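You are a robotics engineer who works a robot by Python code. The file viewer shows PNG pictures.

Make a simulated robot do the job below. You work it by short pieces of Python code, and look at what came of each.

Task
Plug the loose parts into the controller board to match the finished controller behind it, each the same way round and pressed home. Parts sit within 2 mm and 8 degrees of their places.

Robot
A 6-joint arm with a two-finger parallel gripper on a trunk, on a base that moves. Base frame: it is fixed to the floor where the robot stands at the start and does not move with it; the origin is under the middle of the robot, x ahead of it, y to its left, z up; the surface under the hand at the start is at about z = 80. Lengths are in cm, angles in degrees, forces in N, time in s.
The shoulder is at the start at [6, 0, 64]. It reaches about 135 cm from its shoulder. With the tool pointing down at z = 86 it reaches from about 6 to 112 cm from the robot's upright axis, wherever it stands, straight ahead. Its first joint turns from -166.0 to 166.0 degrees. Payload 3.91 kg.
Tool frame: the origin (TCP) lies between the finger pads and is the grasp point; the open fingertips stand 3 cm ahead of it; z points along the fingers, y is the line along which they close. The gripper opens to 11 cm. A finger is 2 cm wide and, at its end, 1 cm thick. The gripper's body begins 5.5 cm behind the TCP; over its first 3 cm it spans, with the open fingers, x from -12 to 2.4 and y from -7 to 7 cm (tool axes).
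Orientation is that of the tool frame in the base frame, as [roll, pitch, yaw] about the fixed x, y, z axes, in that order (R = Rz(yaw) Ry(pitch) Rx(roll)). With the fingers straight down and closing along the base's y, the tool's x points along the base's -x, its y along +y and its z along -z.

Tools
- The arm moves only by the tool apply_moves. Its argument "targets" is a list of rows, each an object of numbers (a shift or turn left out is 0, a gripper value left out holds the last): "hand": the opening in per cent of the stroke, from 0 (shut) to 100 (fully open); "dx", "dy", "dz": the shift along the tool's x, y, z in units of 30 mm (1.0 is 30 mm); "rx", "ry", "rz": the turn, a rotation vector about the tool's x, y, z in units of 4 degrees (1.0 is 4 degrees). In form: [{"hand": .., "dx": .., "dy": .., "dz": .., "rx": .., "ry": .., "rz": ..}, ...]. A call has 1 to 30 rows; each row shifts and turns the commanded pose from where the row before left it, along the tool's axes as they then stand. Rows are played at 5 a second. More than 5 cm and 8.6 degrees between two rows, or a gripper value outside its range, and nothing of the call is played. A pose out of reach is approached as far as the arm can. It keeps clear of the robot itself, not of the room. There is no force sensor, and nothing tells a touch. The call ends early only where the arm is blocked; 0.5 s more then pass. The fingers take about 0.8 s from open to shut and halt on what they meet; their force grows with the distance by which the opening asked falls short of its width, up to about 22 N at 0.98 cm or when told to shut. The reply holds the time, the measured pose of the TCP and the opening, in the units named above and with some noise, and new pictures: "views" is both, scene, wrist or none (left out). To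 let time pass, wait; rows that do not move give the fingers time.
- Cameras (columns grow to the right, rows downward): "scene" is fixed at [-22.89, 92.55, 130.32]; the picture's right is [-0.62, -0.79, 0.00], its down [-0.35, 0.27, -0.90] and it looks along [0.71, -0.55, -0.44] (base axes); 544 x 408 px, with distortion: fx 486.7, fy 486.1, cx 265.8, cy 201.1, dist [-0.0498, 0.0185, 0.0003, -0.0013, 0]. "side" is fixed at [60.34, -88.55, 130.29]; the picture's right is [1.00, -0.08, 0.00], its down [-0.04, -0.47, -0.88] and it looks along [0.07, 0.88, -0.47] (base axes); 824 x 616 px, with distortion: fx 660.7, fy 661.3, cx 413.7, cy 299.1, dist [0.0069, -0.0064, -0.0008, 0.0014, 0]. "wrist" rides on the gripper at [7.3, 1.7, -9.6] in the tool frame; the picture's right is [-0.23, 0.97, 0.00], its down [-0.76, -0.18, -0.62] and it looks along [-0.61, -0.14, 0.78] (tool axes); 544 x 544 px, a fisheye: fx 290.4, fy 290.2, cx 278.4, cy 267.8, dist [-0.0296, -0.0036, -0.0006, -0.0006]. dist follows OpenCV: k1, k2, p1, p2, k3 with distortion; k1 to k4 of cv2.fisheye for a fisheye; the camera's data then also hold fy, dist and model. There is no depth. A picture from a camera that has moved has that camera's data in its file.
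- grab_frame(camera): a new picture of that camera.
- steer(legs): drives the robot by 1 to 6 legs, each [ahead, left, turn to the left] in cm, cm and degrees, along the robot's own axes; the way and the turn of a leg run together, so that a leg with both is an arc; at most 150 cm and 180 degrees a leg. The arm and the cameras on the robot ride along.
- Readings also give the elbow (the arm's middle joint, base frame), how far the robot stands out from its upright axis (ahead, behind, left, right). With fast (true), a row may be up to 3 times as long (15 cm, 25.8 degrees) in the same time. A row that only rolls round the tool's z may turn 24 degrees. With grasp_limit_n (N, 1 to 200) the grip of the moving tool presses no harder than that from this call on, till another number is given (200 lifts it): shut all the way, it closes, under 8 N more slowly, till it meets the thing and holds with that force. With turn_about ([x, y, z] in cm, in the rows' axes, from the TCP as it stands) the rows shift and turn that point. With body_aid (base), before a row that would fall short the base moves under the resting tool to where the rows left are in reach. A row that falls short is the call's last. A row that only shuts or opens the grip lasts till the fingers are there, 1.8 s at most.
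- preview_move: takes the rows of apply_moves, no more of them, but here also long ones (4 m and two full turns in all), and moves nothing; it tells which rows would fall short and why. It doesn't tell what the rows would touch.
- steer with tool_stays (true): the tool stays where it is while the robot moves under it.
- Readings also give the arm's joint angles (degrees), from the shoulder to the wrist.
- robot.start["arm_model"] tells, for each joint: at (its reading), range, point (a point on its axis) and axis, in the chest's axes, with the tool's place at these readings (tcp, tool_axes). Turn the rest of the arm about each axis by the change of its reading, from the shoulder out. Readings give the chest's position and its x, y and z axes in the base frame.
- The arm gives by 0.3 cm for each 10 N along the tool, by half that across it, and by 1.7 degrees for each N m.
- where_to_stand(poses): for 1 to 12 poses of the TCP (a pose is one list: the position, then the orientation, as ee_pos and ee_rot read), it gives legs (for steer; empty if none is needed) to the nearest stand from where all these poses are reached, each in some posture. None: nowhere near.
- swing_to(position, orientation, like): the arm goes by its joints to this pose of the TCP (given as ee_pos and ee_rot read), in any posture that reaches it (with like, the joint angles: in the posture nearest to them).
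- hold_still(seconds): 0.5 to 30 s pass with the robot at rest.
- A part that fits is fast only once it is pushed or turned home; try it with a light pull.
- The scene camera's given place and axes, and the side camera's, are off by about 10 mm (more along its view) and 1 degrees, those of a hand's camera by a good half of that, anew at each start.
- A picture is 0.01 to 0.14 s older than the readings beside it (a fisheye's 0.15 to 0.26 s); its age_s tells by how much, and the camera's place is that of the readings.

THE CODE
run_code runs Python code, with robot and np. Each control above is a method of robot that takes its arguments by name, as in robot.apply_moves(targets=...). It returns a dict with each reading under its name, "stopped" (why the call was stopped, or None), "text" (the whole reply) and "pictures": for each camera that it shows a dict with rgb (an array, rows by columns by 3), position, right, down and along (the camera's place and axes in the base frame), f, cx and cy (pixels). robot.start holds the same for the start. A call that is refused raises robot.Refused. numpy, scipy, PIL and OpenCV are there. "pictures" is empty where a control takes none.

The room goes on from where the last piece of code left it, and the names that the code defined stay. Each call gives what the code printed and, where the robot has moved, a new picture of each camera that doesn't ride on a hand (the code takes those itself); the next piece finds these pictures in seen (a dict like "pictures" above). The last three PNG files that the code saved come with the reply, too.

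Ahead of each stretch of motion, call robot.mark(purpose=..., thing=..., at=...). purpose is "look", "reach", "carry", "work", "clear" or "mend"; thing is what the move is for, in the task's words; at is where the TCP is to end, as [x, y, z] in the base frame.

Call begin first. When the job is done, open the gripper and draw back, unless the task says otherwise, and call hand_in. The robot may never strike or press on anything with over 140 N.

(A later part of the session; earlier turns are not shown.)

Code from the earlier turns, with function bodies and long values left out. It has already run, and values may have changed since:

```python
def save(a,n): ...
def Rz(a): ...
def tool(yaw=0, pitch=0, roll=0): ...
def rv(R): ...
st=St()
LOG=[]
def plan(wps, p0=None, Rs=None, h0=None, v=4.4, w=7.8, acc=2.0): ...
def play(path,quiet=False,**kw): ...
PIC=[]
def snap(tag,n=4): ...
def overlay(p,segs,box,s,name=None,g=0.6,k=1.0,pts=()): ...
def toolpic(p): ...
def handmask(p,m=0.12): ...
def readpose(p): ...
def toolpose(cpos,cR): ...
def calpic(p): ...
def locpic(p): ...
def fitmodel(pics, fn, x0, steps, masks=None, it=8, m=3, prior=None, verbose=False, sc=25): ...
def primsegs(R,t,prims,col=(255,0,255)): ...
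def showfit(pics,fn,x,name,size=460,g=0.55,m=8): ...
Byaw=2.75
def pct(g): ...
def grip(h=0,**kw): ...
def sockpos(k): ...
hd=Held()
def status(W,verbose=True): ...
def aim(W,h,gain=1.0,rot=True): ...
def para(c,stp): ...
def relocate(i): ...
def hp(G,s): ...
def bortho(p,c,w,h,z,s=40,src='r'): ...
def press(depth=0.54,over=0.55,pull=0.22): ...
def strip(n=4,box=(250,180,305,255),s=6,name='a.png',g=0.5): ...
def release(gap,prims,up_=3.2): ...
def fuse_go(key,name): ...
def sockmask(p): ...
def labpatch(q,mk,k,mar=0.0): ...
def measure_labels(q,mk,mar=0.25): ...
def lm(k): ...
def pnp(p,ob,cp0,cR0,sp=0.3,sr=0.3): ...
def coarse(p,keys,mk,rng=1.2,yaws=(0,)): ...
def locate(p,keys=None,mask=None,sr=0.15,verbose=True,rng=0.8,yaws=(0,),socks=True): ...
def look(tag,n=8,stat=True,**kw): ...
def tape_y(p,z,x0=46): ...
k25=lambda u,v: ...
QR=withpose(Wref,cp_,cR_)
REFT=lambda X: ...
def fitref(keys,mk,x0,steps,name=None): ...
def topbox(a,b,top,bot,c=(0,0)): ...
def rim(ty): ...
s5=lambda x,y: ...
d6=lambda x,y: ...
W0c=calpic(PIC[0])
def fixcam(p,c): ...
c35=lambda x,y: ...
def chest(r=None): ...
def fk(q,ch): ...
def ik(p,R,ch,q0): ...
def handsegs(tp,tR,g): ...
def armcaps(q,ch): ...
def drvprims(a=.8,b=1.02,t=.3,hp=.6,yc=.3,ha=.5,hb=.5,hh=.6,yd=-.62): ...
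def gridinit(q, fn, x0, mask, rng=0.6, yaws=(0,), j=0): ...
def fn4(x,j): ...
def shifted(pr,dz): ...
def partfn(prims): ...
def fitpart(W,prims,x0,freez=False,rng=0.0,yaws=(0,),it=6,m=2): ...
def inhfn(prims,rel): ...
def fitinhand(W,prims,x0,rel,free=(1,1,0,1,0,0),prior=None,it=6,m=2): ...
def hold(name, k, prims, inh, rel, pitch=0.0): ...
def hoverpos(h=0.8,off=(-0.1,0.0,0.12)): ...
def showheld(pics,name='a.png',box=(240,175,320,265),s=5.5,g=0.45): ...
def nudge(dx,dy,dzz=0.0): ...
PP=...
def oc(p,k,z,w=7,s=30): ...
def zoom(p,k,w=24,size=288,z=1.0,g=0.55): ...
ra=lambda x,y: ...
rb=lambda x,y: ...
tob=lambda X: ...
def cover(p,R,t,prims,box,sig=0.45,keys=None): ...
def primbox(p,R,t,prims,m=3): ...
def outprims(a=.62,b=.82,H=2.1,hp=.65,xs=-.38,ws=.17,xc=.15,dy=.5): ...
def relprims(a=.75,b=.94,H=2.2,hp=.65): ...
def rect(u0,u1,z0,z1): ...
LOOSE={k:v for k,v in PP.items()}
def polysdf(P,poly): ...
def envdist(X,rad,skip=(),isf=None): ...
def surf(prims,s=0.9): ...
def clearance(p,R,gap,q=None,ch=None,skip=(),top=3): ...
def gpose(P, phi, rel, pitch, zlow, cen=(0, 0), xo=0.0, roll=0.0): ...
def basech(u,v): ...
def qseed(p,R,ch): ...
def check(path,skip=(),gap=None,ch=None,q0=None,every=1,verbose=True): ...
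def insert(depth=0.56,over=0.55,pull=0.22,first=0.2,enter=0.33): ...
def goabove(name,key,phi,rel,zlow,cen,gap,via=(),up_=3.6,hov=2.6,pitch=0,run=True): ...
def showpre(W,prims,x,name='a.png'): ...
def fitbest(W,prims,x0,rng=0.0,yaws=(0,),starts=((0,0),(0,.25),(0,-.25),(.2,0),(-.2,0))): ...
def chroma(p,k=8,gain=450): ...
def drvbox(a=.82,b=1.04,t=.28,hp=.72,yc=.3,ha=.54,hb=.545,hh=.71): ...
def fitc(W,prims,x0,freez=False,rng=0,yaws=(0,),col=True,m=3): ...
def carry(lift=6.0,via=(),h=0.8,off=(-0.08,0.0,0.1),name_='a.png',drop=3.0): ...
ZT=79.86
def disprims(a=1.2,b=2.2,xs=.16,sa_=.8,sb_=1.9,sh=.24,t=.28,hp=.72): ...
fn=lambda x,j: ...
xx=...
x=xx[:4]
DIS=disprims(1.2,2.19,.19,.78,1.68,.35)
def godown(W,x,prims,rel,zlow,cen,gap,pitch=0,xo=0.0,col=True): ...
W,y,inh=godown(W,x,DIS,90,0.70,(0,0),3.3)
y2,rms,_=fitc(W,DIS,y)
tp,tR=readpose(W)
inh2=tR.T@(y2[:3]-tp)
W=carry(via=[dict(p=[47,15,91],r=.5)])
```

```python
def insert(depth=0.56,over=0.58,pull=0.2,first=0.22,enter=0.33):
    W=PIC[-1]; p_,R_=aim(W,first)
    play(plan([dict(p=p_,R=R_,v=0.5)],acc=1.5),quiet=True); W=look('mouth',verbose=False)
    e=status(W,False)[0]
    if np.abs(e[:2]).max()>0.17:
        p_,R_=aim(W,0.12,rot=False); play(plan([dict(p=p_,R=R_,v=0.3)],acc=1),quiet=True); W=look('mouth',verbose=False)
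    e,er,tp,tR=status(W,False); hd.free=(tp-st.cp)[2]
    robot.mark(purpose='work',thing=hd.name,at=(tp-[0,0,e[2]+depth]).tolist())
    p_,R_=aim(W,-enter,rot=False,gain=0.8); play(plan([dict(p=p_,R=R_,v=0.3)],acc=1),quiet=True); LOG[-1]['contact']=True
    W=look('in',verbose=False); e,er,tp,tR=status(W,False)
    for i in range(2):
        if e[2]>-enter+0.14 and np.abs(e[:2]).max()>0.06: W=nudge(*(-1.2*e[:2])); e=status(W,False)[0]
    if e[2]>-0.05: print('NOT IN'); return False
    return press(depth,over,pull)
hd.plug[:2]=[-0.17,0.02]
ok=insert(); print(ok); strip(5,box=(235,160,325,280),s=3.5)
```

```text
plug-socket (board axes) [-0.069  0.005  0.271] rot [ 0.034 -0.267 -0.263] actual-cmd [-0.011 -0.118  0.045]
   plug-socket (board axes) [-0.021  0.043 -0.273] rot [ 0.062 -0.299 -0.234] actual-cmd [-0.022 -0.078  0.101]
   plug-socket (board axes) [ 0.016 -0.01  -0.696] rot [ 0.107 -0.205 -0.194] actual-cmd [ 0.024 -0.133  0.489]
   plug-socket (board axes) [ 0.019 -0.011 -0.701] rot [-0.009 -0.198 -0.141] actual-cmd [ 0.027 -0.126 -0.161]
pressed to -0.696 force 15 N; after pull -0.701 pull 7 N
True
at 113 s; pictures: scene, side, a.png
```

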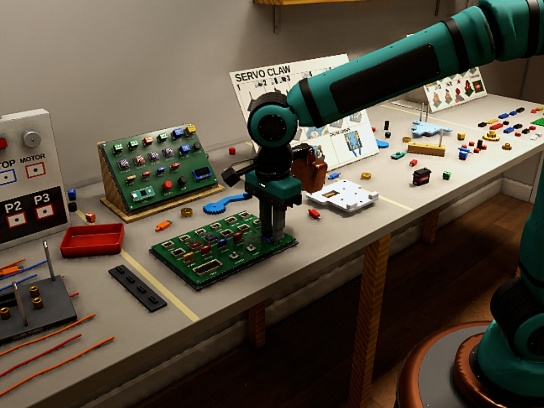

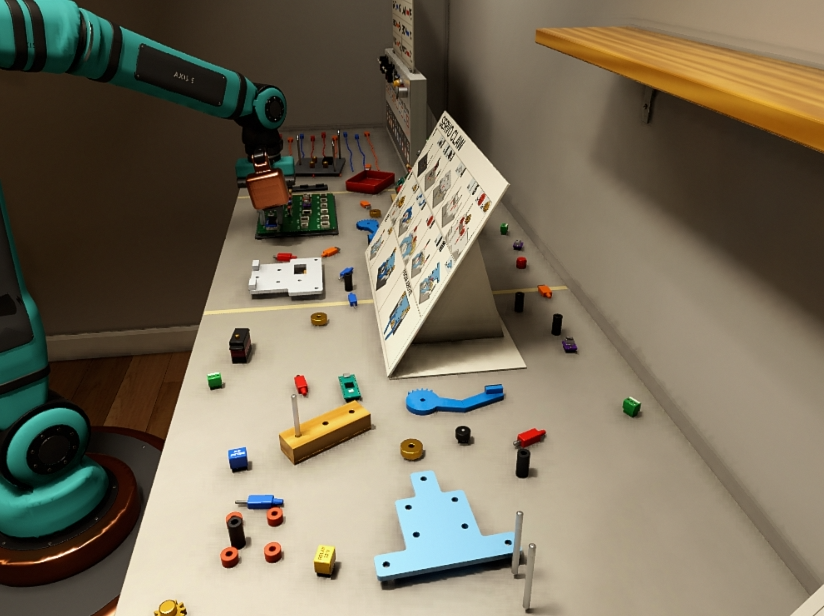

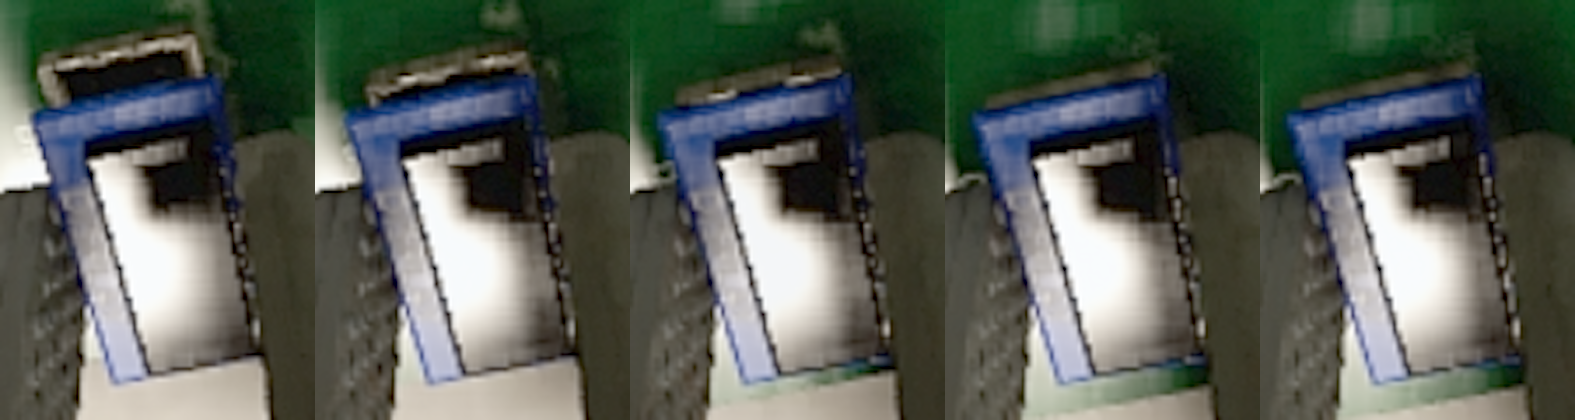

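```python
DISI=[('box',[0,0,.25],[1.22,2.22,.22]),('box',[.19,0,.55],[.8,1.7,.2])]
e0=status(PIC[-1],False)[0]
release(3.3,DISI); W=look('open'); print('spring-back',status(W,False)[0]-e0)
def seated(pics,k,prims,col=True,free=(0,0,1,0),z0=-.55,mk=None):
    fn=lambda x,j:(Rz(Byaw+x[3]),sockpos(k)+Rz(Byaw)@x[:3],prims)
    x,rms,sd,_=fitmodel([chroma(p) if col else p for p in pics],fn,[0,0,z0,0],np.array([.03,.03,.04,1])*free,mk or [handmask(p,0.06) for p in pics],it=8); return x,rms,fn
x,rms,fn=seated([locpic(W)],'DIS1',DIS); print('mine',x,rms); xr,rms,_=seated([QR],'DIS1',DIS); print('model',xr,rms)
save(np.hstack([showfit([locpic(W)],fn,x,None),showfit([QR],fn,xr,None)]),'a.png')
```

```text
locate open socks 6 labels 10 coarse [0.097 0.055] rms 0.062 tool-read [-0.03  -0.054 -0.16 ] [ 0.029  0.097 -0.076]
   plug-socket (board axes) [ 0.059  0.003 -0.644] rot [ 0.002 -0.182 -0.115] actual-cmd [ 0.067 -0.111 -0.104]
spring-back [0.039 0.013 0.057]
mine [ 0.     0.    -0.583  0.   ] 20.2384781538143
model [ 0.     0.    -0.698  0.   ] 31.502567219557427
at 113 s; pictures: scene, side, a.png
```

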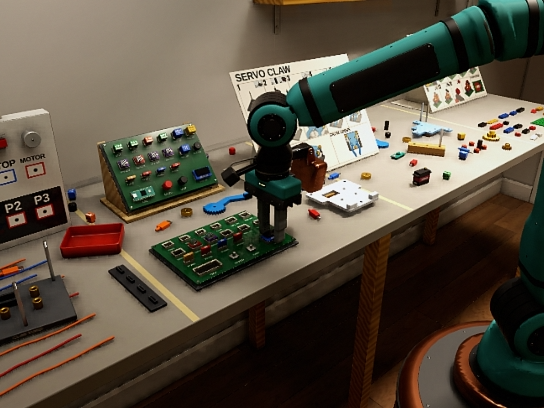

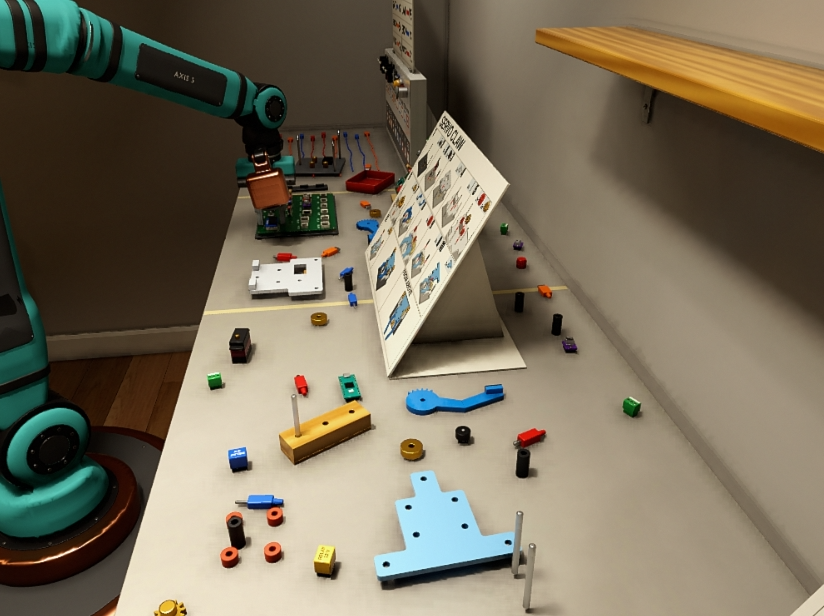

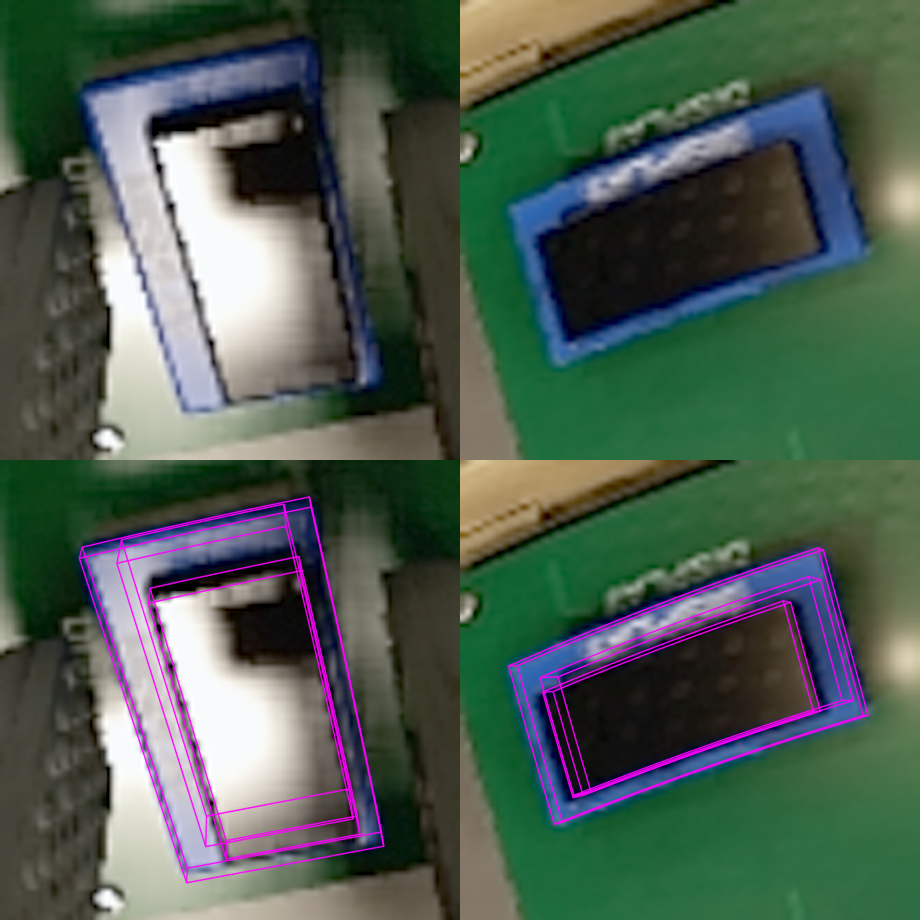

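```python
W=look('open2'); print('spring-back',status(W,False)[0]-e0)
for l in LOG[-7:]: print(l['t'],l['p']-l['cp'],l['gap'],l['q'])
for p in PIC[-7:]: print(p['tag'],readpose(p)[0]-p['cp'],toolpose(*p['loc'])[0]-p['cp'],p['age_s'])
```

```text
locate open2 socks 6 labels 10 coarse [0.097 0.055] rms 0.062 tool-read [-0.03  -0.054 -0.16 ] [ 0.028  0.097 -0.076]
   plug-socket (board axes) [ 0.059  0.003 -0.644] rot [ 0.001 -0.183 -0.115] actual-cmd [ 0.067 -0.111 -0.104]
spring-back [0.039 0.013 0.057]
104.0 [ 0.077  0.156 -0.034] 2.32 [8.3, -7.2, 0.0, 122.4, 0.2, 64.9, 97.6]
108.9 [ 0.116 -0.141  0.06 ] 2.32 [-49.1, -2.2, 0.0, 114.5, 0.2, 67.7, 135.9]
109.9 [ 0.062 -0.118  0.154] 2.32 [-49.6, -2.3, 0.0, 115.1, -0.4, 66.7, 137.1]
110.9 [ 0.077 -0.086  0.224] 2.32 [-49.6, -2.1, 0.0, 115.4, -0.3, 66.2, 137.0]
112.0 [ 0.077 -0.206  0.644] 2.32 [-49.5, -1.9, 0.0, 115.7, -0.3, 65.8, 136.8]
112.9 [ 0.077 -0.196  0.   ] 2.32 [-49.5, -1.9, 0.0, 115.7, -0.3, 65.8, 136.8]
113.4 [ 0.107 -0.126  0.14 ] 3.28 [-49.5, -1.9, 0.0, 115.6, -0.3, 66.0, 136.8]
hover [ 0.063 -0.149  0.032] [ 0.075 -0.118 -0.006] 0.167
mouth [ 0.043 -0.078  0.081] [-0.011 -0.118  0.045] 0.166
in [ 0.029 -0.104  0.162] [-0.022 -0.078  0.101] 0.165
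pressed [ 0.063 -0.198  0.611] [ 0.024 -0.133  0.489] 0.163
pull [ 0.066 -0.192 -0.032] [ 0.027 -0.126 -0.161] 0.179
open [ 0.097 -0.057  0.057] [ 0.067 -0.111 -0.104] 0.162
open2 [ 0.097 -0.057  0.057] [ 0.067 -0.111 -0.104] 0.162
at 113 s; pictures: none, as the robot has not moved
```

```python
def settle(path,n=1): return path+[path[-1]]*n
def dz(d,v=0.3,h=None):
    r=play(settle(plan([dict(p=st.cp+[0,0,d],v=v,h=st.hand if h is None else h)],acc=1)),quiet=True); LOG[-1]['contact']=True; return r
robot.mark(purpose='work',thing='display',at=st.p.tolist())
grip(0); LOG[-1]['contact']=True; W1=look('regrip',verbose=False); z1=status(W1,False)[0][2]
dz(0.28); W2=look('pull2',verbose=False); print(st.p-st.cp, st.last['finger_gap'])
print(seated([locpic(W1)],'DIS1',DIS)[0],seated([locpic(W2)],'DIS1',DIS)[0]); strip(3,box=(235,160,325,280),s=5)
```

```text
t 114.0 p [41.81 41.66 85.03] err [ 0.077 -0.126  0.14 ] rot err [-0.069  0.067  0.109] gap 2.29 q [-49.5, -1.9, 0.0, 115.6, -0.3, 66.0, 136.8]
   plug-socket (board axes) [ 0.017 -0.001 -0.634] rot [-0.06  -0.157 -0.159] actual-cmd [ 0.028 -0.113 -0.094]
   plug-socket (board axes) [ 0.015 -0.001 -0.632] rot [-0.11  -0.204 -0.175] actual-cmd [ 0.022 -0.11  -0.372]
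[ 0.067 -0.126 -0.14 ] 2.29
[ 0.     0.    -0.617  0.   ] [ 0.     0.    -0.619  0.   ]
at 115 s; pictures: scene, side, a.png
```

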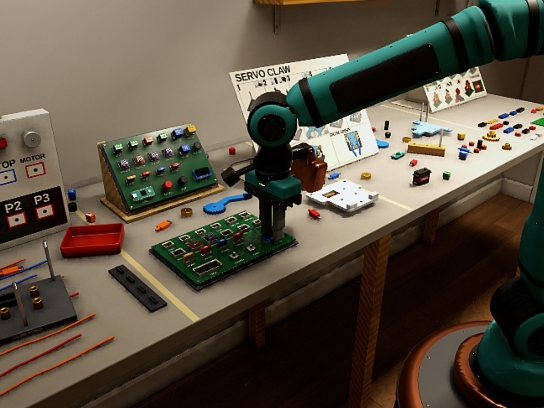

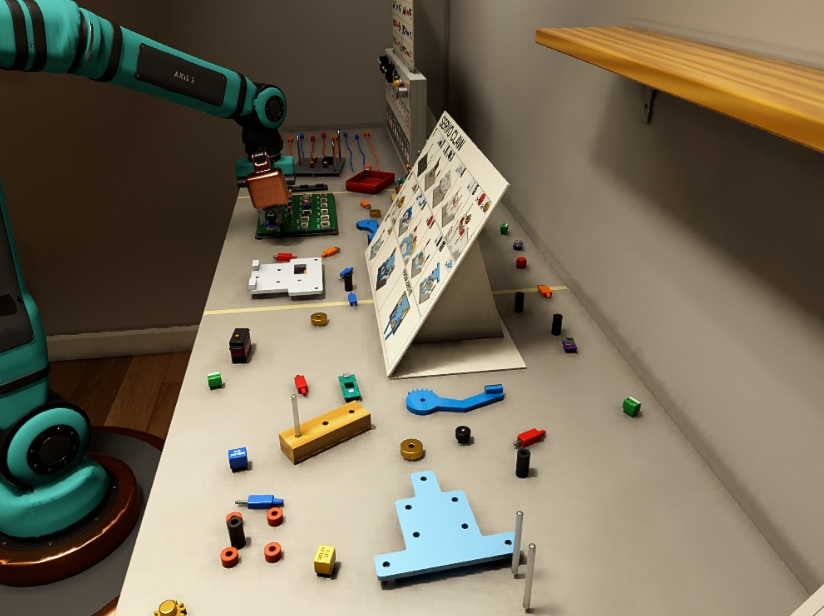

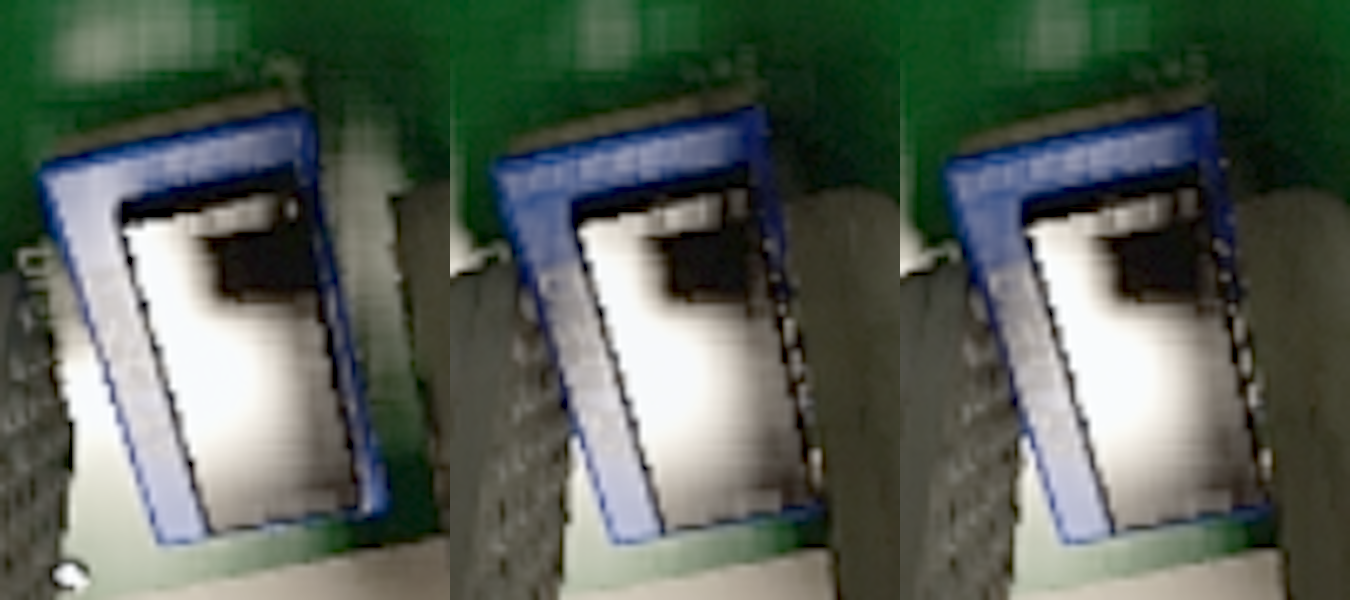

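```python
release(3.3,DISI)
W=goabove('CPU board','cpu',8,90,0.74,(0,0),3.7,via=[dict(p=[50,10,91.5],r=.5)])
def cpuprims(a=1.05,b=2.55,yu=2.3,ub=.42,uh=.3,t=.22,hp=.75):
    return [('box',[0,0,hp+t/2],[a,b,t/2],{i:200 for i in range(6)}),('box',[0,0,hp/2+.05],[.9,2.3,hp/2-.05],{i:0 for i in range(6)}),('box',[0,yu,hp+t+uh/2],[.45,ub,uh/2],{i:201 for i in range(6)}),('box',[0,0,hp+t+.05],[.58,.58,.05],{i:202 for i in range(6)}),('box',[0,-1.4,hp+t+.1],[.3,.28,.1],{i:203 for i in range(6)})]
CPU=cpuprims()
x,rms,_=fitc(W,CPU,np.r_[PP['cpu'],ZT,8],rng=0.5,yaws=(-3,0,3)); print(x,rms)
fn=lambda x,j:(Rz(x[3]),x[:3],cpuprims(*x[4:]))
xx,rms,sd,_=fitmodel([chroma(calpic(W))],fn,np.r_[x,1.05,2.55,2.3,.42,.3],[.03,.03,0,1,.03,.03,.03,.03,0],[handmask(W)],it=8); print(xx,rms)
CPU=cpuprims(*xx[4:]); x=xx[:4]
save(np.hstack([showfit([calpic(W)],partfn(CPU),x,None,size=500),showfit([chroma(calpic(W))],partfn(CPU),x,None,size=500,g=1),showfit([W0c],partfn(CPU),x,None,size=500)]),'a.png')
```

```text
rows 20 clear [(3.8, 19, 'finger', 'sign'), (4.1, 19, 'finger', 'signfoot'), (7.0, 10, 'finger', 'spacer6'), (7.4, 0, 'rail', 'board')] q end [ 18.  -3.   0. 116.   0.  67.  64.] q6 min 67.0 
t 120.5 p [ 57.62 -16.45  86.24] err [ 0.22 -0.25  0.04] rot err [ 0.212 -0.071  0.2  ] gap 3.73 q [17.8, -3.1, 0.0, 115.4, 0.3, 67.6, 64.0]
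[ 57.433 -16.309  79.86   10.046] 15.583544101777983
[ 57.418 -16.266  79.86    9.712   1.094   2.477   2.927   1.213   0.3  ] 13.209438288785456
at 121 s; pictures: scene, side, a.png
```

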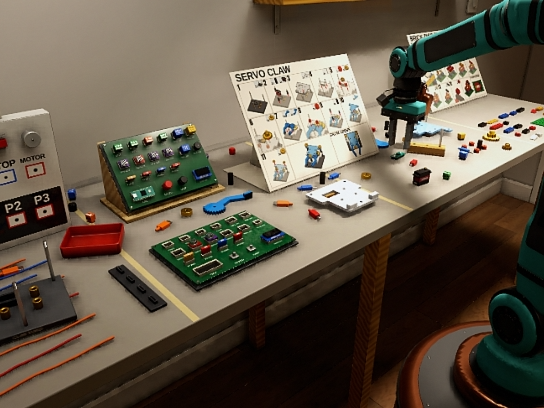

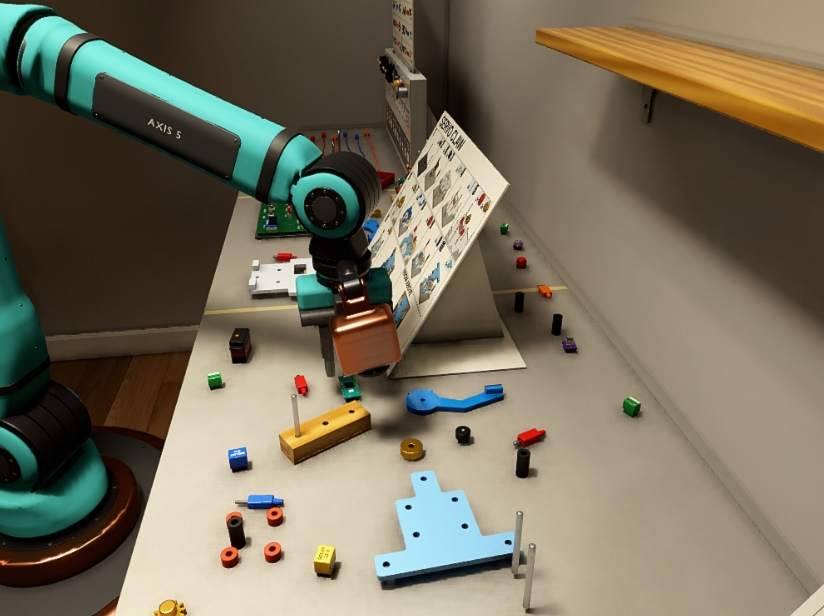

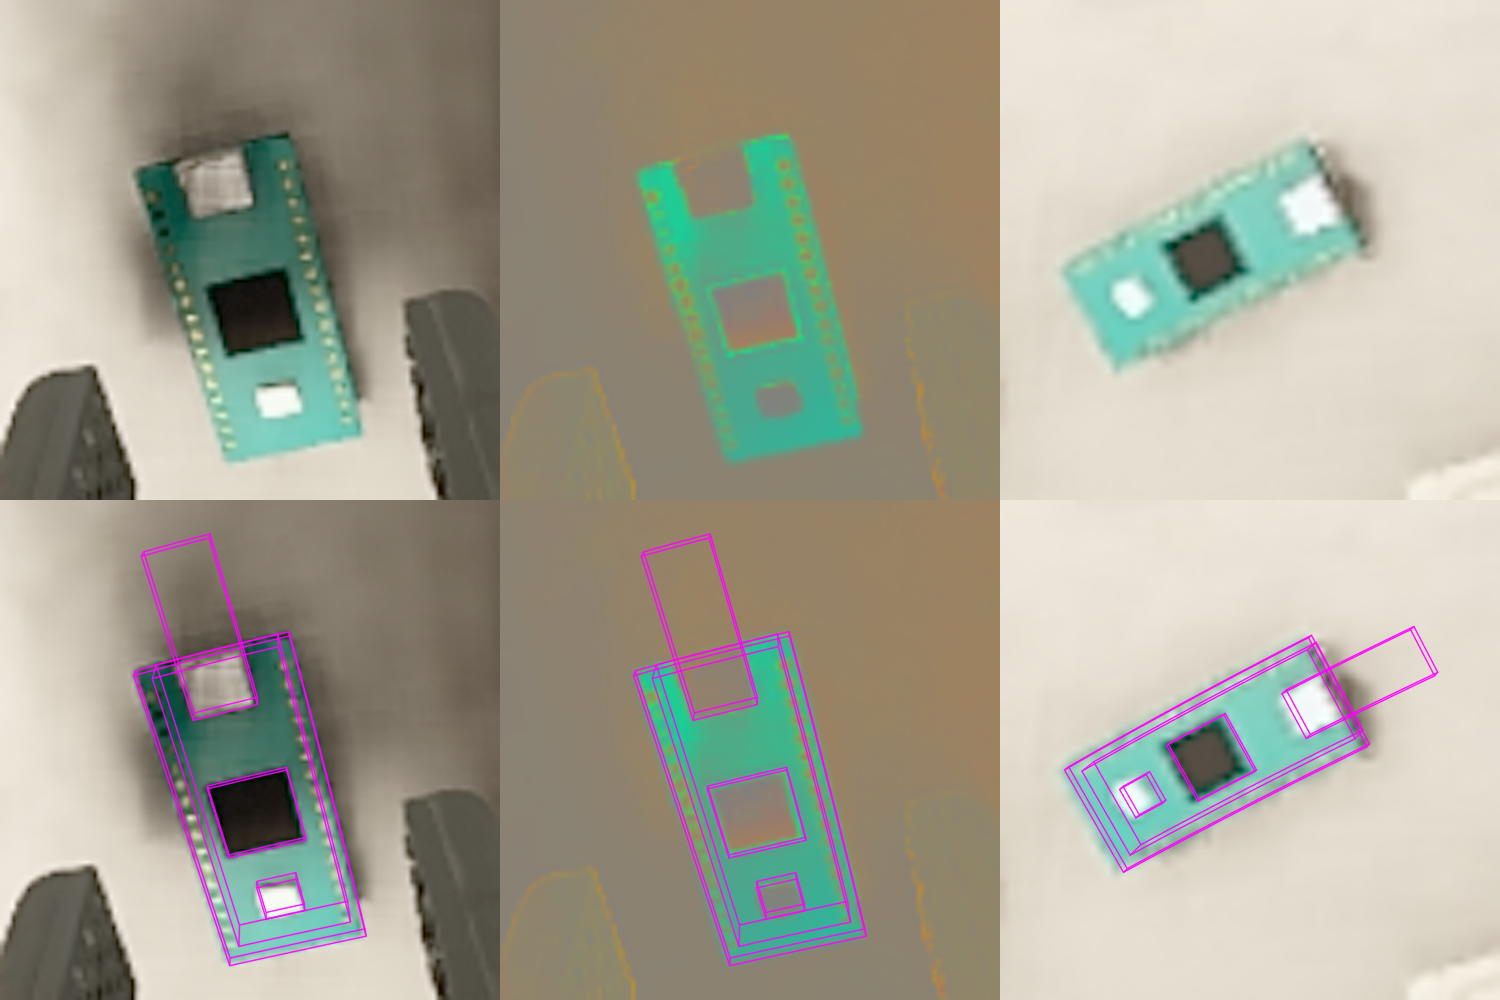

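```python
CPU=cpuprims(1.07,2.48,2.15,.42,.3); CPU[3]=('box',[0,0,1.02],[.55,.55,.05],CPU[3][3]); CPU[4]=('box',[0,-1.43,1.02],[.28,.28,.06],CPU[4][3])
x,rms,_=fitc(W,CPU,x); print(x,rms,fitc(W,CPU,x,col=False)[:2]); print('model',seated([QR],'CPU1',CPU)[0],seated([QR],'CPU1',CPU,col=False)[0])
def godown(W,x,prims,rel,zlow,cen,gap,pitch=0,xo=0.0,col=True):
    tp,tR=readpose(W); off=0.6*(tp-st.cp); off[2]=0.02+0.5*off[2]
    G,R=gpose(x[:2],x[3],rel,pitch,zlow,cen,xo)
    play(settle(plan([dict(p=G-off,R=R,h=pct(gap),v=1.0)],acc=1.5)),quiet=True)
    W=snap('at',10); y,rms,_=fitc(W,prims,x,rng=0.25,col=col); tp,tR=readpose(W); yz=fitc(W,prims,y,True,col=col)[0]
    inh=tR.T@(y[:3]-tp); print('at',y,round(rms,1),'in tool',inh,'with free z',tR.T@(yz[:3]-tp),'yaw err',rv(tR@tool(y[3]-rel,pitch).T),'read-cmd',tp-st.cp)
    save(np.hstack([showfit([calpic(W)],partfn(prims),y,None,size=500,m=12),showfit([chroma(calpic(W))],partfn(prims),y,None,size=500,m=12,g=1)]),'a.png'); return W,y,inh
W,y,inh=godown(W,x,CPU,90,0.78,(0,0),3.1)
```

```text
[ 57.42  -16.271  79.86    9.776] 13.894047761502758 (array([ 57.404, -16.264,  79.86 ,   8.847]), np.float64(50.99939019151222))
model [ 0.     0.    -0.617  0.   ] [ 0.     0.    -0.635  0.   ]
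at [ 57.471 -16.325  79.86    9.476] 17.6 in tool [-0.249 -0.02   3.746] with free z [-0.198 -0.009  3.652] yaw err [ 0.088 -0.066  0.4  ] read-cmd [ 0.084  0.063 -0.017]
at 122 s; pictures: scene, side, a.png
```

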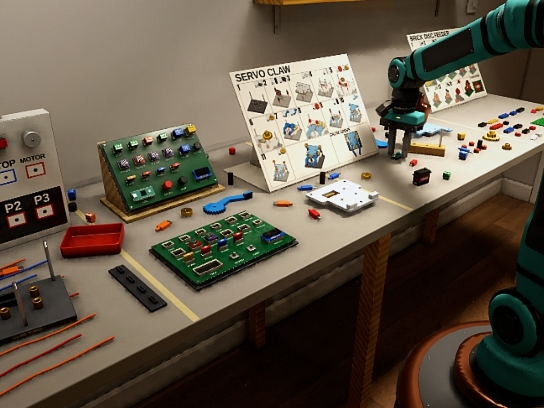

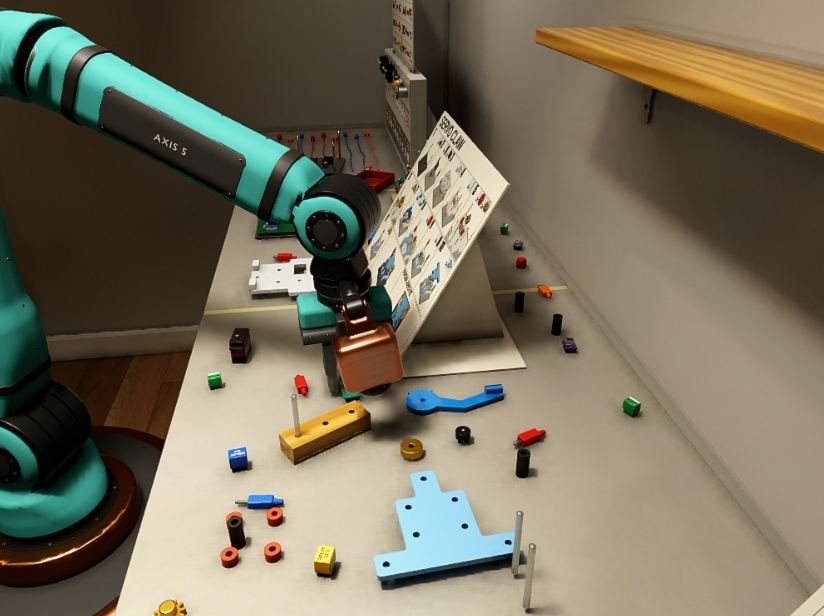

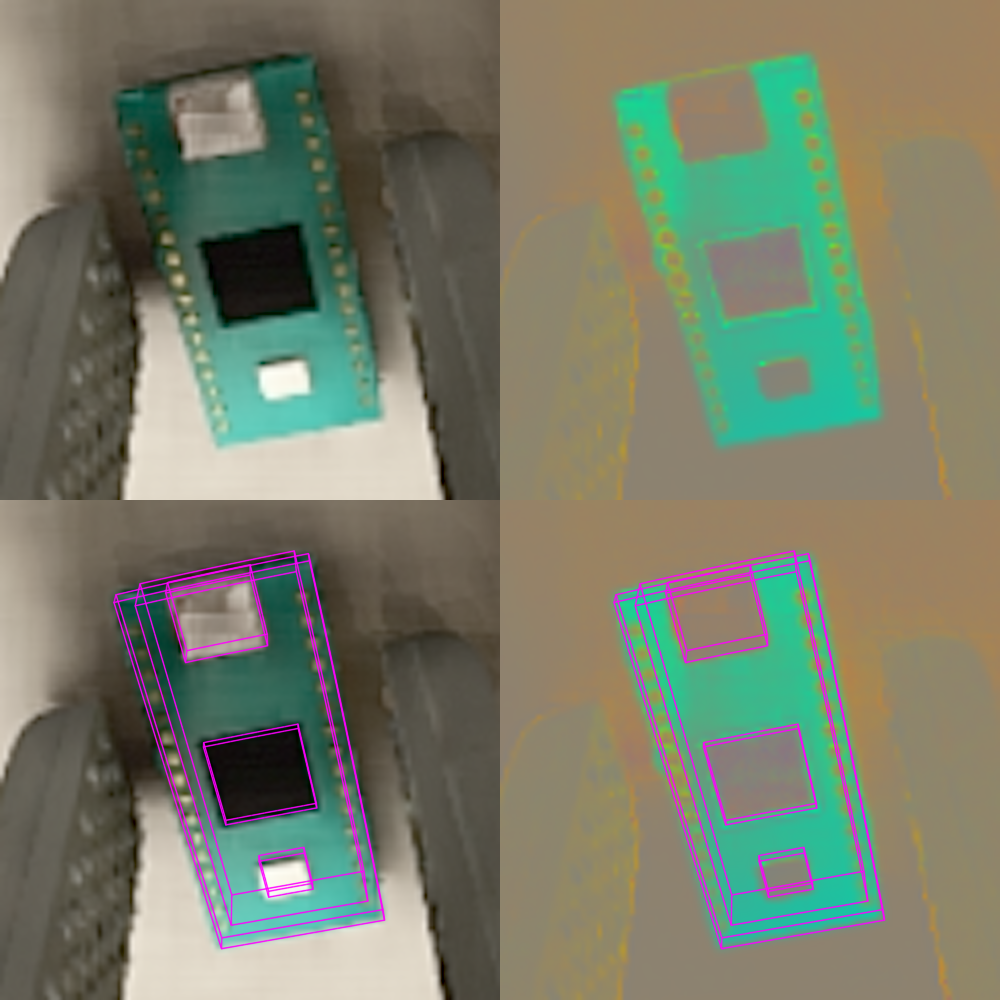

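```python
def gripnow(key,prims,y,col=True):
    grip(0); W=snap('gripped',8); LOOSE.pop(key,None)
    y2,rms,_=fitc(W,prims,y,col=col); tp,tR=readpose(W); inh2=tR.T@(y2[:3]-tp); print('gripped',y2,'in tool',inh2,'yaw',y2[3]-y[3],tp-st.cp); return inh2
inh2=gripnow('cpu',CPU,y)
hold('CPU board','CPU1',CPU,[(inh2[0]+inh[0])/2+0.03,0.0,(inh2[2]+inh[2])/2-0.05],90)
def showheld(pics,name='a.png',box=(240,175,320,265),s=5.5,g=0.45):
    b=primbox(toolpic(pics[0]),hd.Rin,hd.plug,hd.prims,14); w=max(b[2]-b[0],b[3]-b[1]); cx,cy=(b[0]+b[2])//2,(b[1]+b[3])//2-4; box=(cx-w//2,cy-w//2,cx-w//2+w,cy-w//2+w); s=480/w
    save(np.hstack([np.vstack([overlay(toolpic(p),[],box,s,g=g),overlay(toolpic(p),primsegs(hd.Rin,hd.plug,hd.prims[:3]),box,s,g=g)]) for p in pics]),name)
def carry(lift=6.0,via=(),h=0.8,off=(-0.03,0.0,0.05),name_='a.png',drop=3.0):
    H=hoverpos(h,off); robot.mark(purpose='carry',thing=hd.name,at=(H-[0,0,h+.55]).tolist())
    path=plan([dict(p=st.cp+[0,0,1.2],v=1.4,r=0),dict(p=st.cp+[0,0,lift],v=3.0)]+list(via)+[dict(p=H+[0,0,drop],R=hd.Rdes),dict(p=H,v=1.5)])
    c,_=check(path[2:],every=2,gap=max(st.last['finger_gap'],1)); assert c>0.6
    play(path); W=look('hover'); showheld(PIC[-3:],name_); return W
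W=carry(via=[dict(p=[46,20,91],r=.5)])
```

```text
t 122.7 p [ 57.47 -16.04  83.62] err [ 0.111  0.105 -0.003] rot err [0.099 0.017 0.024] gap 2.12 q [17.4, -2.3, 0.0, 117.6, 0.2, 64.6, 62.7]
gripped [ 57.481 -16.359  79.86    9.008] in tool [-0.301 -0.022  3.759] yaw -0.46789954595204186 [ 0.093  0.08  -0.003]
rows 22 clear [(5.5, 0, 'finger', 'sign'), (6.1, 0, 'finger', 'signfoot'), (7.2, 21, 'brown', 'board'), (7.3, 4, 'finger', 'servo')] q end [-59.   9.   0. 101.  -0.  69. 146.] q6 min 69.0 
t 128.9 p [40.5  57.39 86.16] err [ 0.017  0.03  -0.02 ] rot err [-0.005  0.1    0.05 ] gap 2.09 q [-59.0, 8.9, 0.0, 101.7, 0.0, 69.3, 145.9]
locate hover socks 4 labels 8 coarse [ 0.053 -0.047] rms 0.048 tool-read [ 0.019  0.025 -0.138] [-0.17  -0.011 -0.022]
   plug-socket (board axes) [0.033 0.04  0.567] rot [-0.203  0.101  0.062] actual-cmd [ 0.007  0.054 -0.184]
at 129 s; pictures: scene, side, a.png
```

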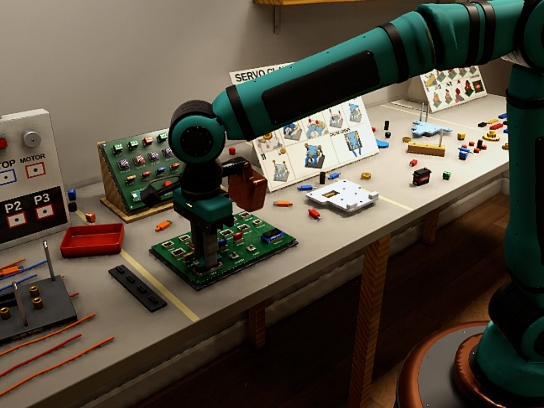

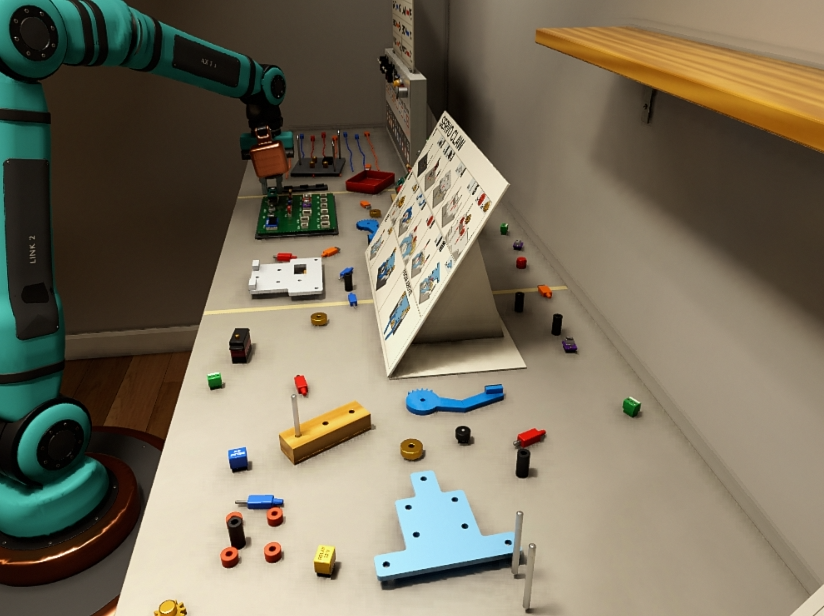

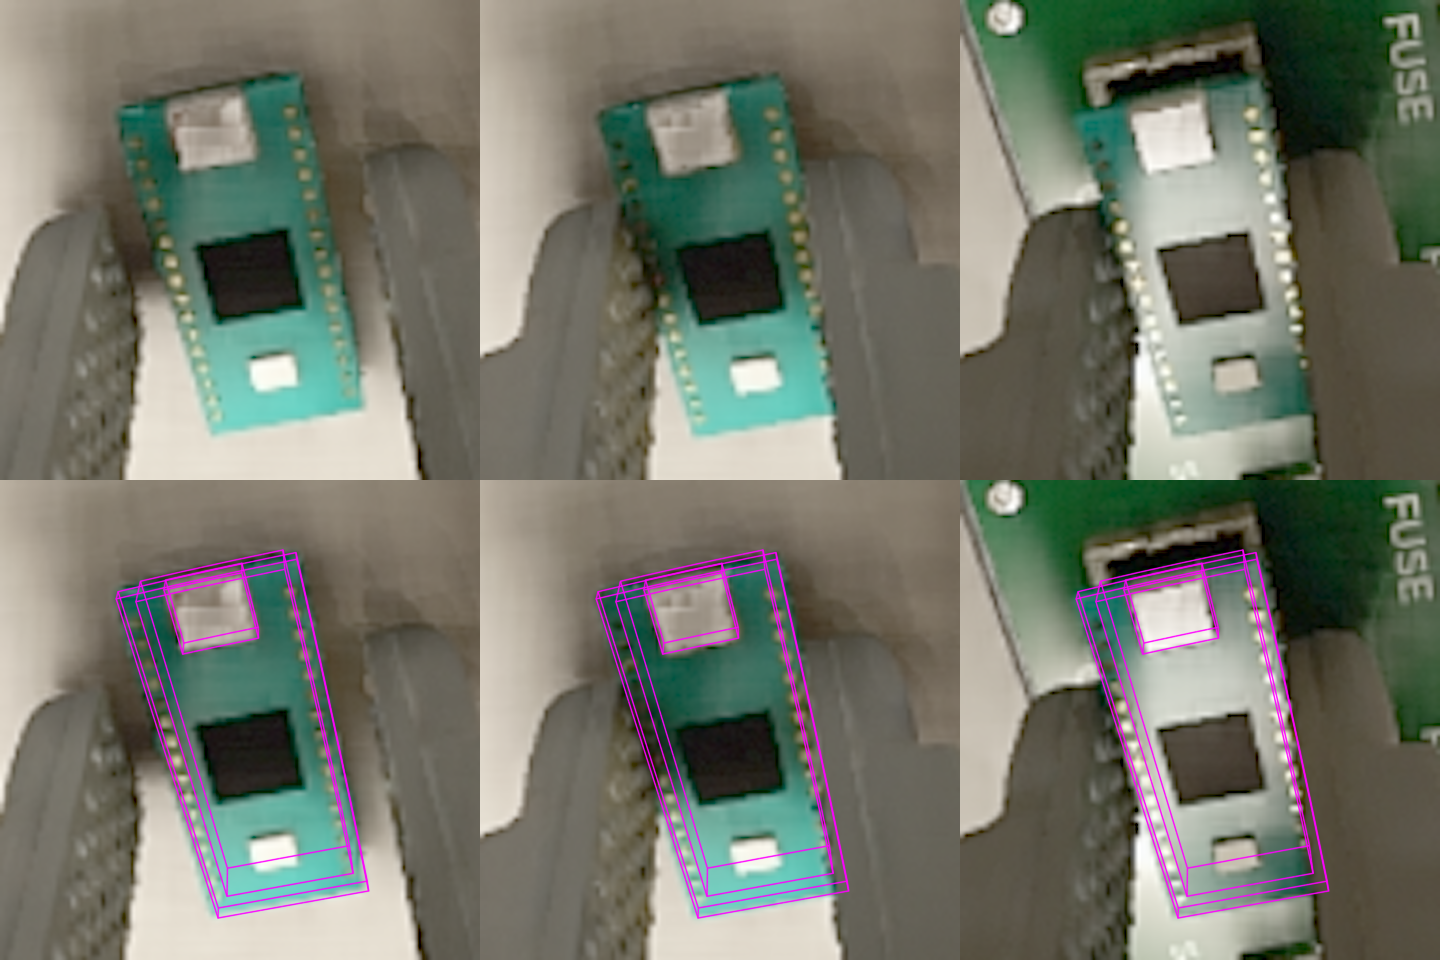

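```python
def insert(depth=0.62,over=0.55,pull=0.3,first=0.22,enter=0.35):
    W=PIC[-1]; p_,R_=aim(W,first)
    play(settle(plan([dict(p=p_,R=R_,v=0.5)],acc=1.5)),quiet=True); W=look('mouth',verbose=False)
    e=status(W,False)[0]
    if np.abs(e[:2]).max()>0.17:
        p_,R_=aim(W,0.12,rot=False); play(settle(plan([dict(p=p_,R=R_,v=0.3)],acc=1)),quiet=True); W=look('mouth',verbose=False)
    e,er,tp,tR=status(W,False); hd.free=(tp-st.cp)[2]
    robot.mark(purpose='work',thing=hd.name,at=(tp-[0,0,e[2]+depth]).tolist())
    p_,R_=aim(W,-enter,rot=False,gain=0.8); play(settle(plan([dict(p=p_,R=R_,v=0.3)],acc=1)),quiet=True); LOG[-1]['contact']=True
    W=look('in',verbose=False); e,er,tp,tR=status(W,False)
    for i in range(2):
        if e[2]>-enter+0.14 and np.abs(e[:2]).max()>0.06: W=nudge(*(-1.2*e[:2])); e=status(W,False)[0]
    if e[2]>-0.07: print('NOT IN'); return False
    return press(depth,over,pull)
def dz(d,v=0.4,h=None):
    r=play(plan([dict(p=st.cp+[0,0,d],v=v,h=st.hand if h is None else h)],acc=1),quiet=True); LOG[-1]['contact']=True; return r
hd.plug[1]=-0.02
ok=insert(); print(ok,'tips over rim',status(PIC[-1],False)[0][2]+hd.plug[2]-3); strip(5,box=(235,160,325,280),s=3.5)
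```

```text
plug-socket (board axes) [-0.012 -0.02   0.343] rot [-0.22   0.132  0.071] actual-cmd [ 0.005  0.048 -0.061]
   plug-socket (board axes) [ 0.027 -0.032 -0.242] rot [-0.107  0.061  0.111] actual-cmd [0.03  0.014 0.048]
   plug-socket (board axes) [ 0.026 -0.002 -0.627] rot [-0.131  0.071  0.086] actual-cmd [0.029 0.046 0.482]
   plug-socket (board axes) [ 0.016 -0.013 -0.552] rot [-0.103  0.159  0.133] actual-cmd [ 0.025  0.032 -0.285]
pressed to -0.627 force 18 N; after pull -0.552 pull 7 N
True tips over rim 0.15077304346026832
at 133 s; pictures: scene, side, a.png
```

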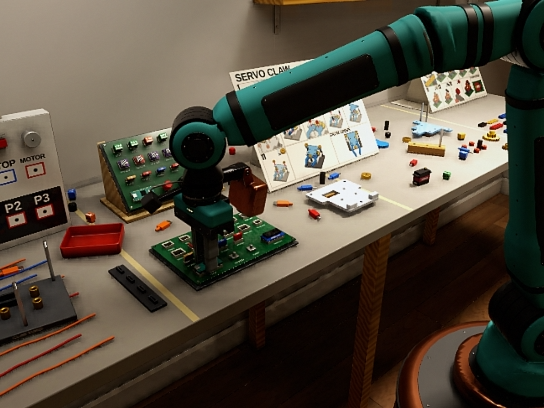

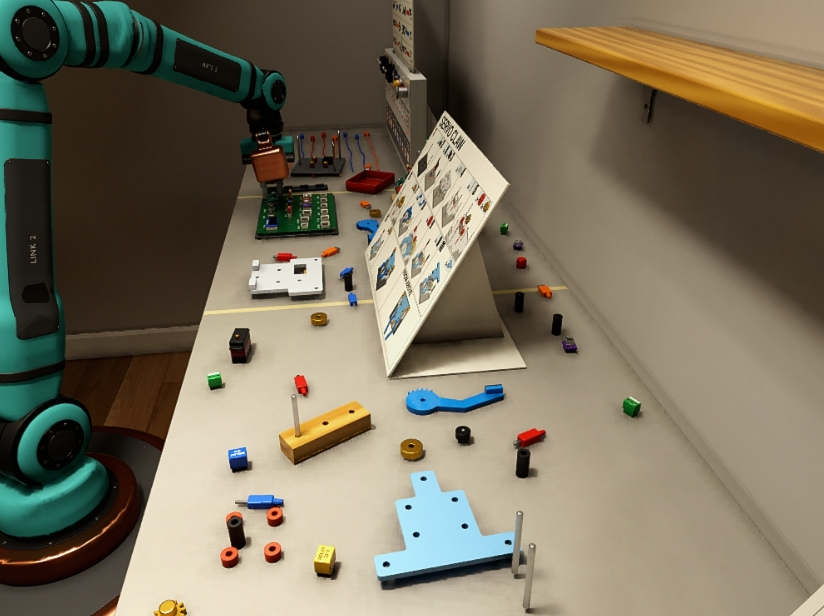

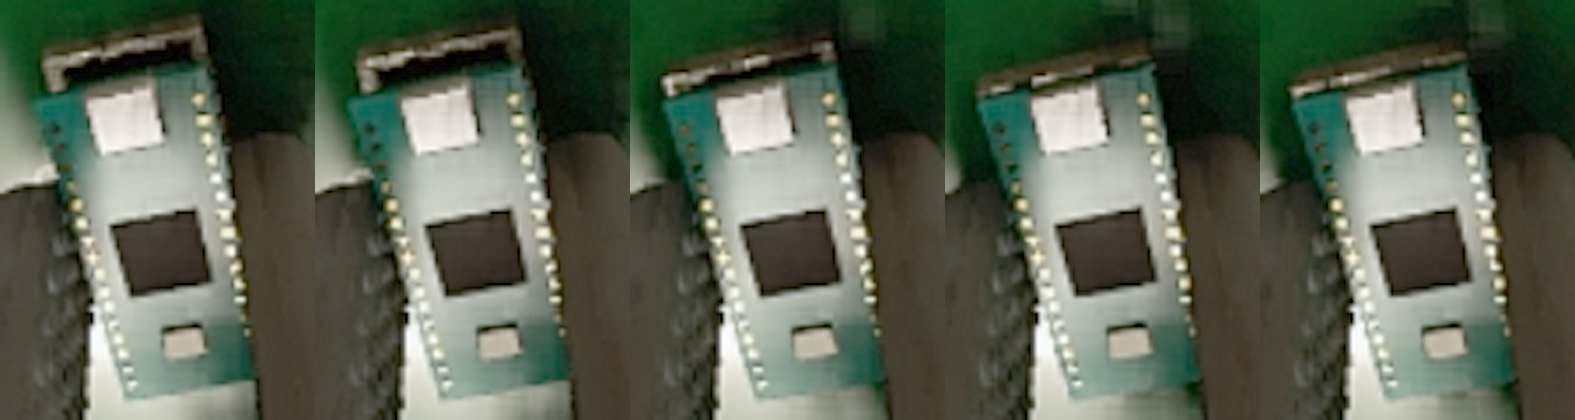

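```python
W=look('pull_again'); print(st.p-st.cp,st.last['time_s'])
for l in LOG[-5:]: print(l['t'],l['p'],l['p']-l['cp'],l['gap'],l['q'])
for p in PIC[-5:]: print(p['tag'],len(p['ob']),readpose(p)[0],toolpose(*p['loc'])[0],seated([locpic(p)],'CPU1',CPU)[0][2])
strip(4,box=(240,160,310,215),s=6)
```

```text
locate pull_again socks 4 labels 8 coarse [0.05  0.003] rms 0.069 tool-read [ 0.021 -0.061 -0.163] [-0.227  0.068 -0.015]
   plug-socket (board axes) [ 0.017 -0.014 -0.552] rot [-0.105  0.159  0.133] actual-cmd [ 0.025  0.032 -0.286]
[-0.024  0.087 -0.064] 132.9
128.9 [40.5  57.39 86.16] [ 0.017  0.03  -0.02 ] 2.09 [-59.0, 8.9, 0.0, 101.7, 0.0, 69.3, 145.9]
129.9 [40.43 57.32 85.87] [-0.035  0.013  0.036] 2.09 [-59.0, 8.9, 0.0, 101.9, 0.0, 69.0, 145.9]
130.9 [40.41 57.35 85.32] [-0.064  0.027  0.179] 2.09 [-59.0, 9.0, 0.0, 102.4, 0.0, 68.3, 145.9]
131.9 [40.5  57.35 85.01] [0.026 0.027 0.689] 2.09 [-58.9, 9.3, 0.0, 102.6, 0.1, 68.0, 145.8]
132.9 [40.45 57.41 85.1 ] [-0.024  0.087 -0.064] 2.09 [-59.0, 9.1, 0.0, 102.6, 0.1, 68.1, 145.8]
mouth 12 [40.422 57.306 85.794] [40.47  57.355 85.773] 0.17089893738728013
in 12 [40.454 57.32  85.28 ] [40.504 57.337 85.188] -0.1717978108384848
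pressed 12 [40.464 57.242 84.96 ] [40.503 57.369 84.803] -0.6134193280202473
pull 12 [40.478 57.416 85.041] [40.5   57.355 84.878] -0.5113984266773796
pull_again 12 [40.478 57.416 85.041] [40.5   57.355 84.878] -0.5096927679217053
at 133 s; pictures: a.png
```

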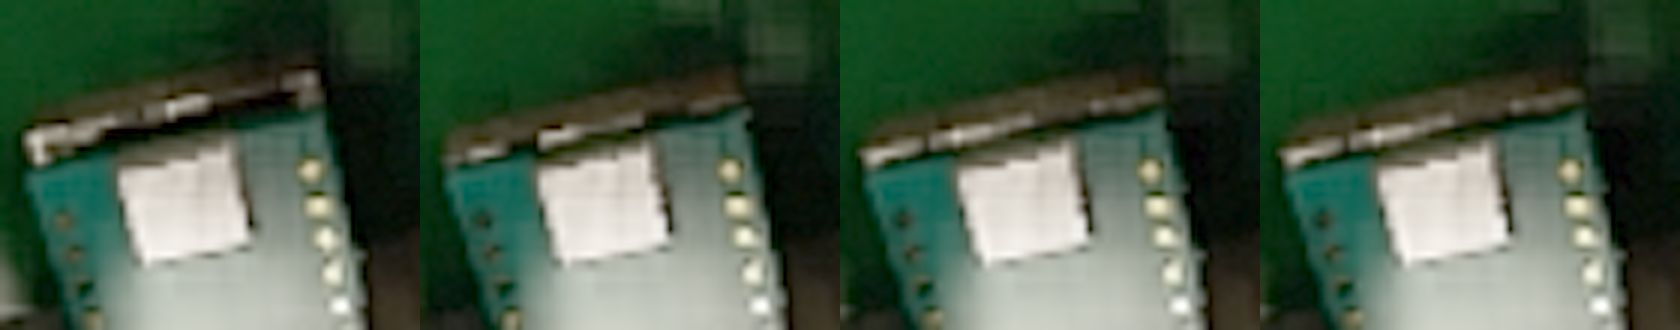

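```python
robot.mark(purpose='mend',thing='CPU board',at=(st.p+[0,0,0.9]).tolist())
dz(0.2); W=look('lift1',verbose=False); print(st.p-st.cp,seated([locpic(W)],'CPU1',CPU)[0][2])
```

```text
plug-socket (board axes) [ 0.015 -0.023 -0.199] rot [-0.165  0.123  0.082] actual-cmd [ 0.022  0.026 -0.133]
[-0.054  0.037 -0.004] -0.15330622981030007
at 133 s; pictures: scene, side
```

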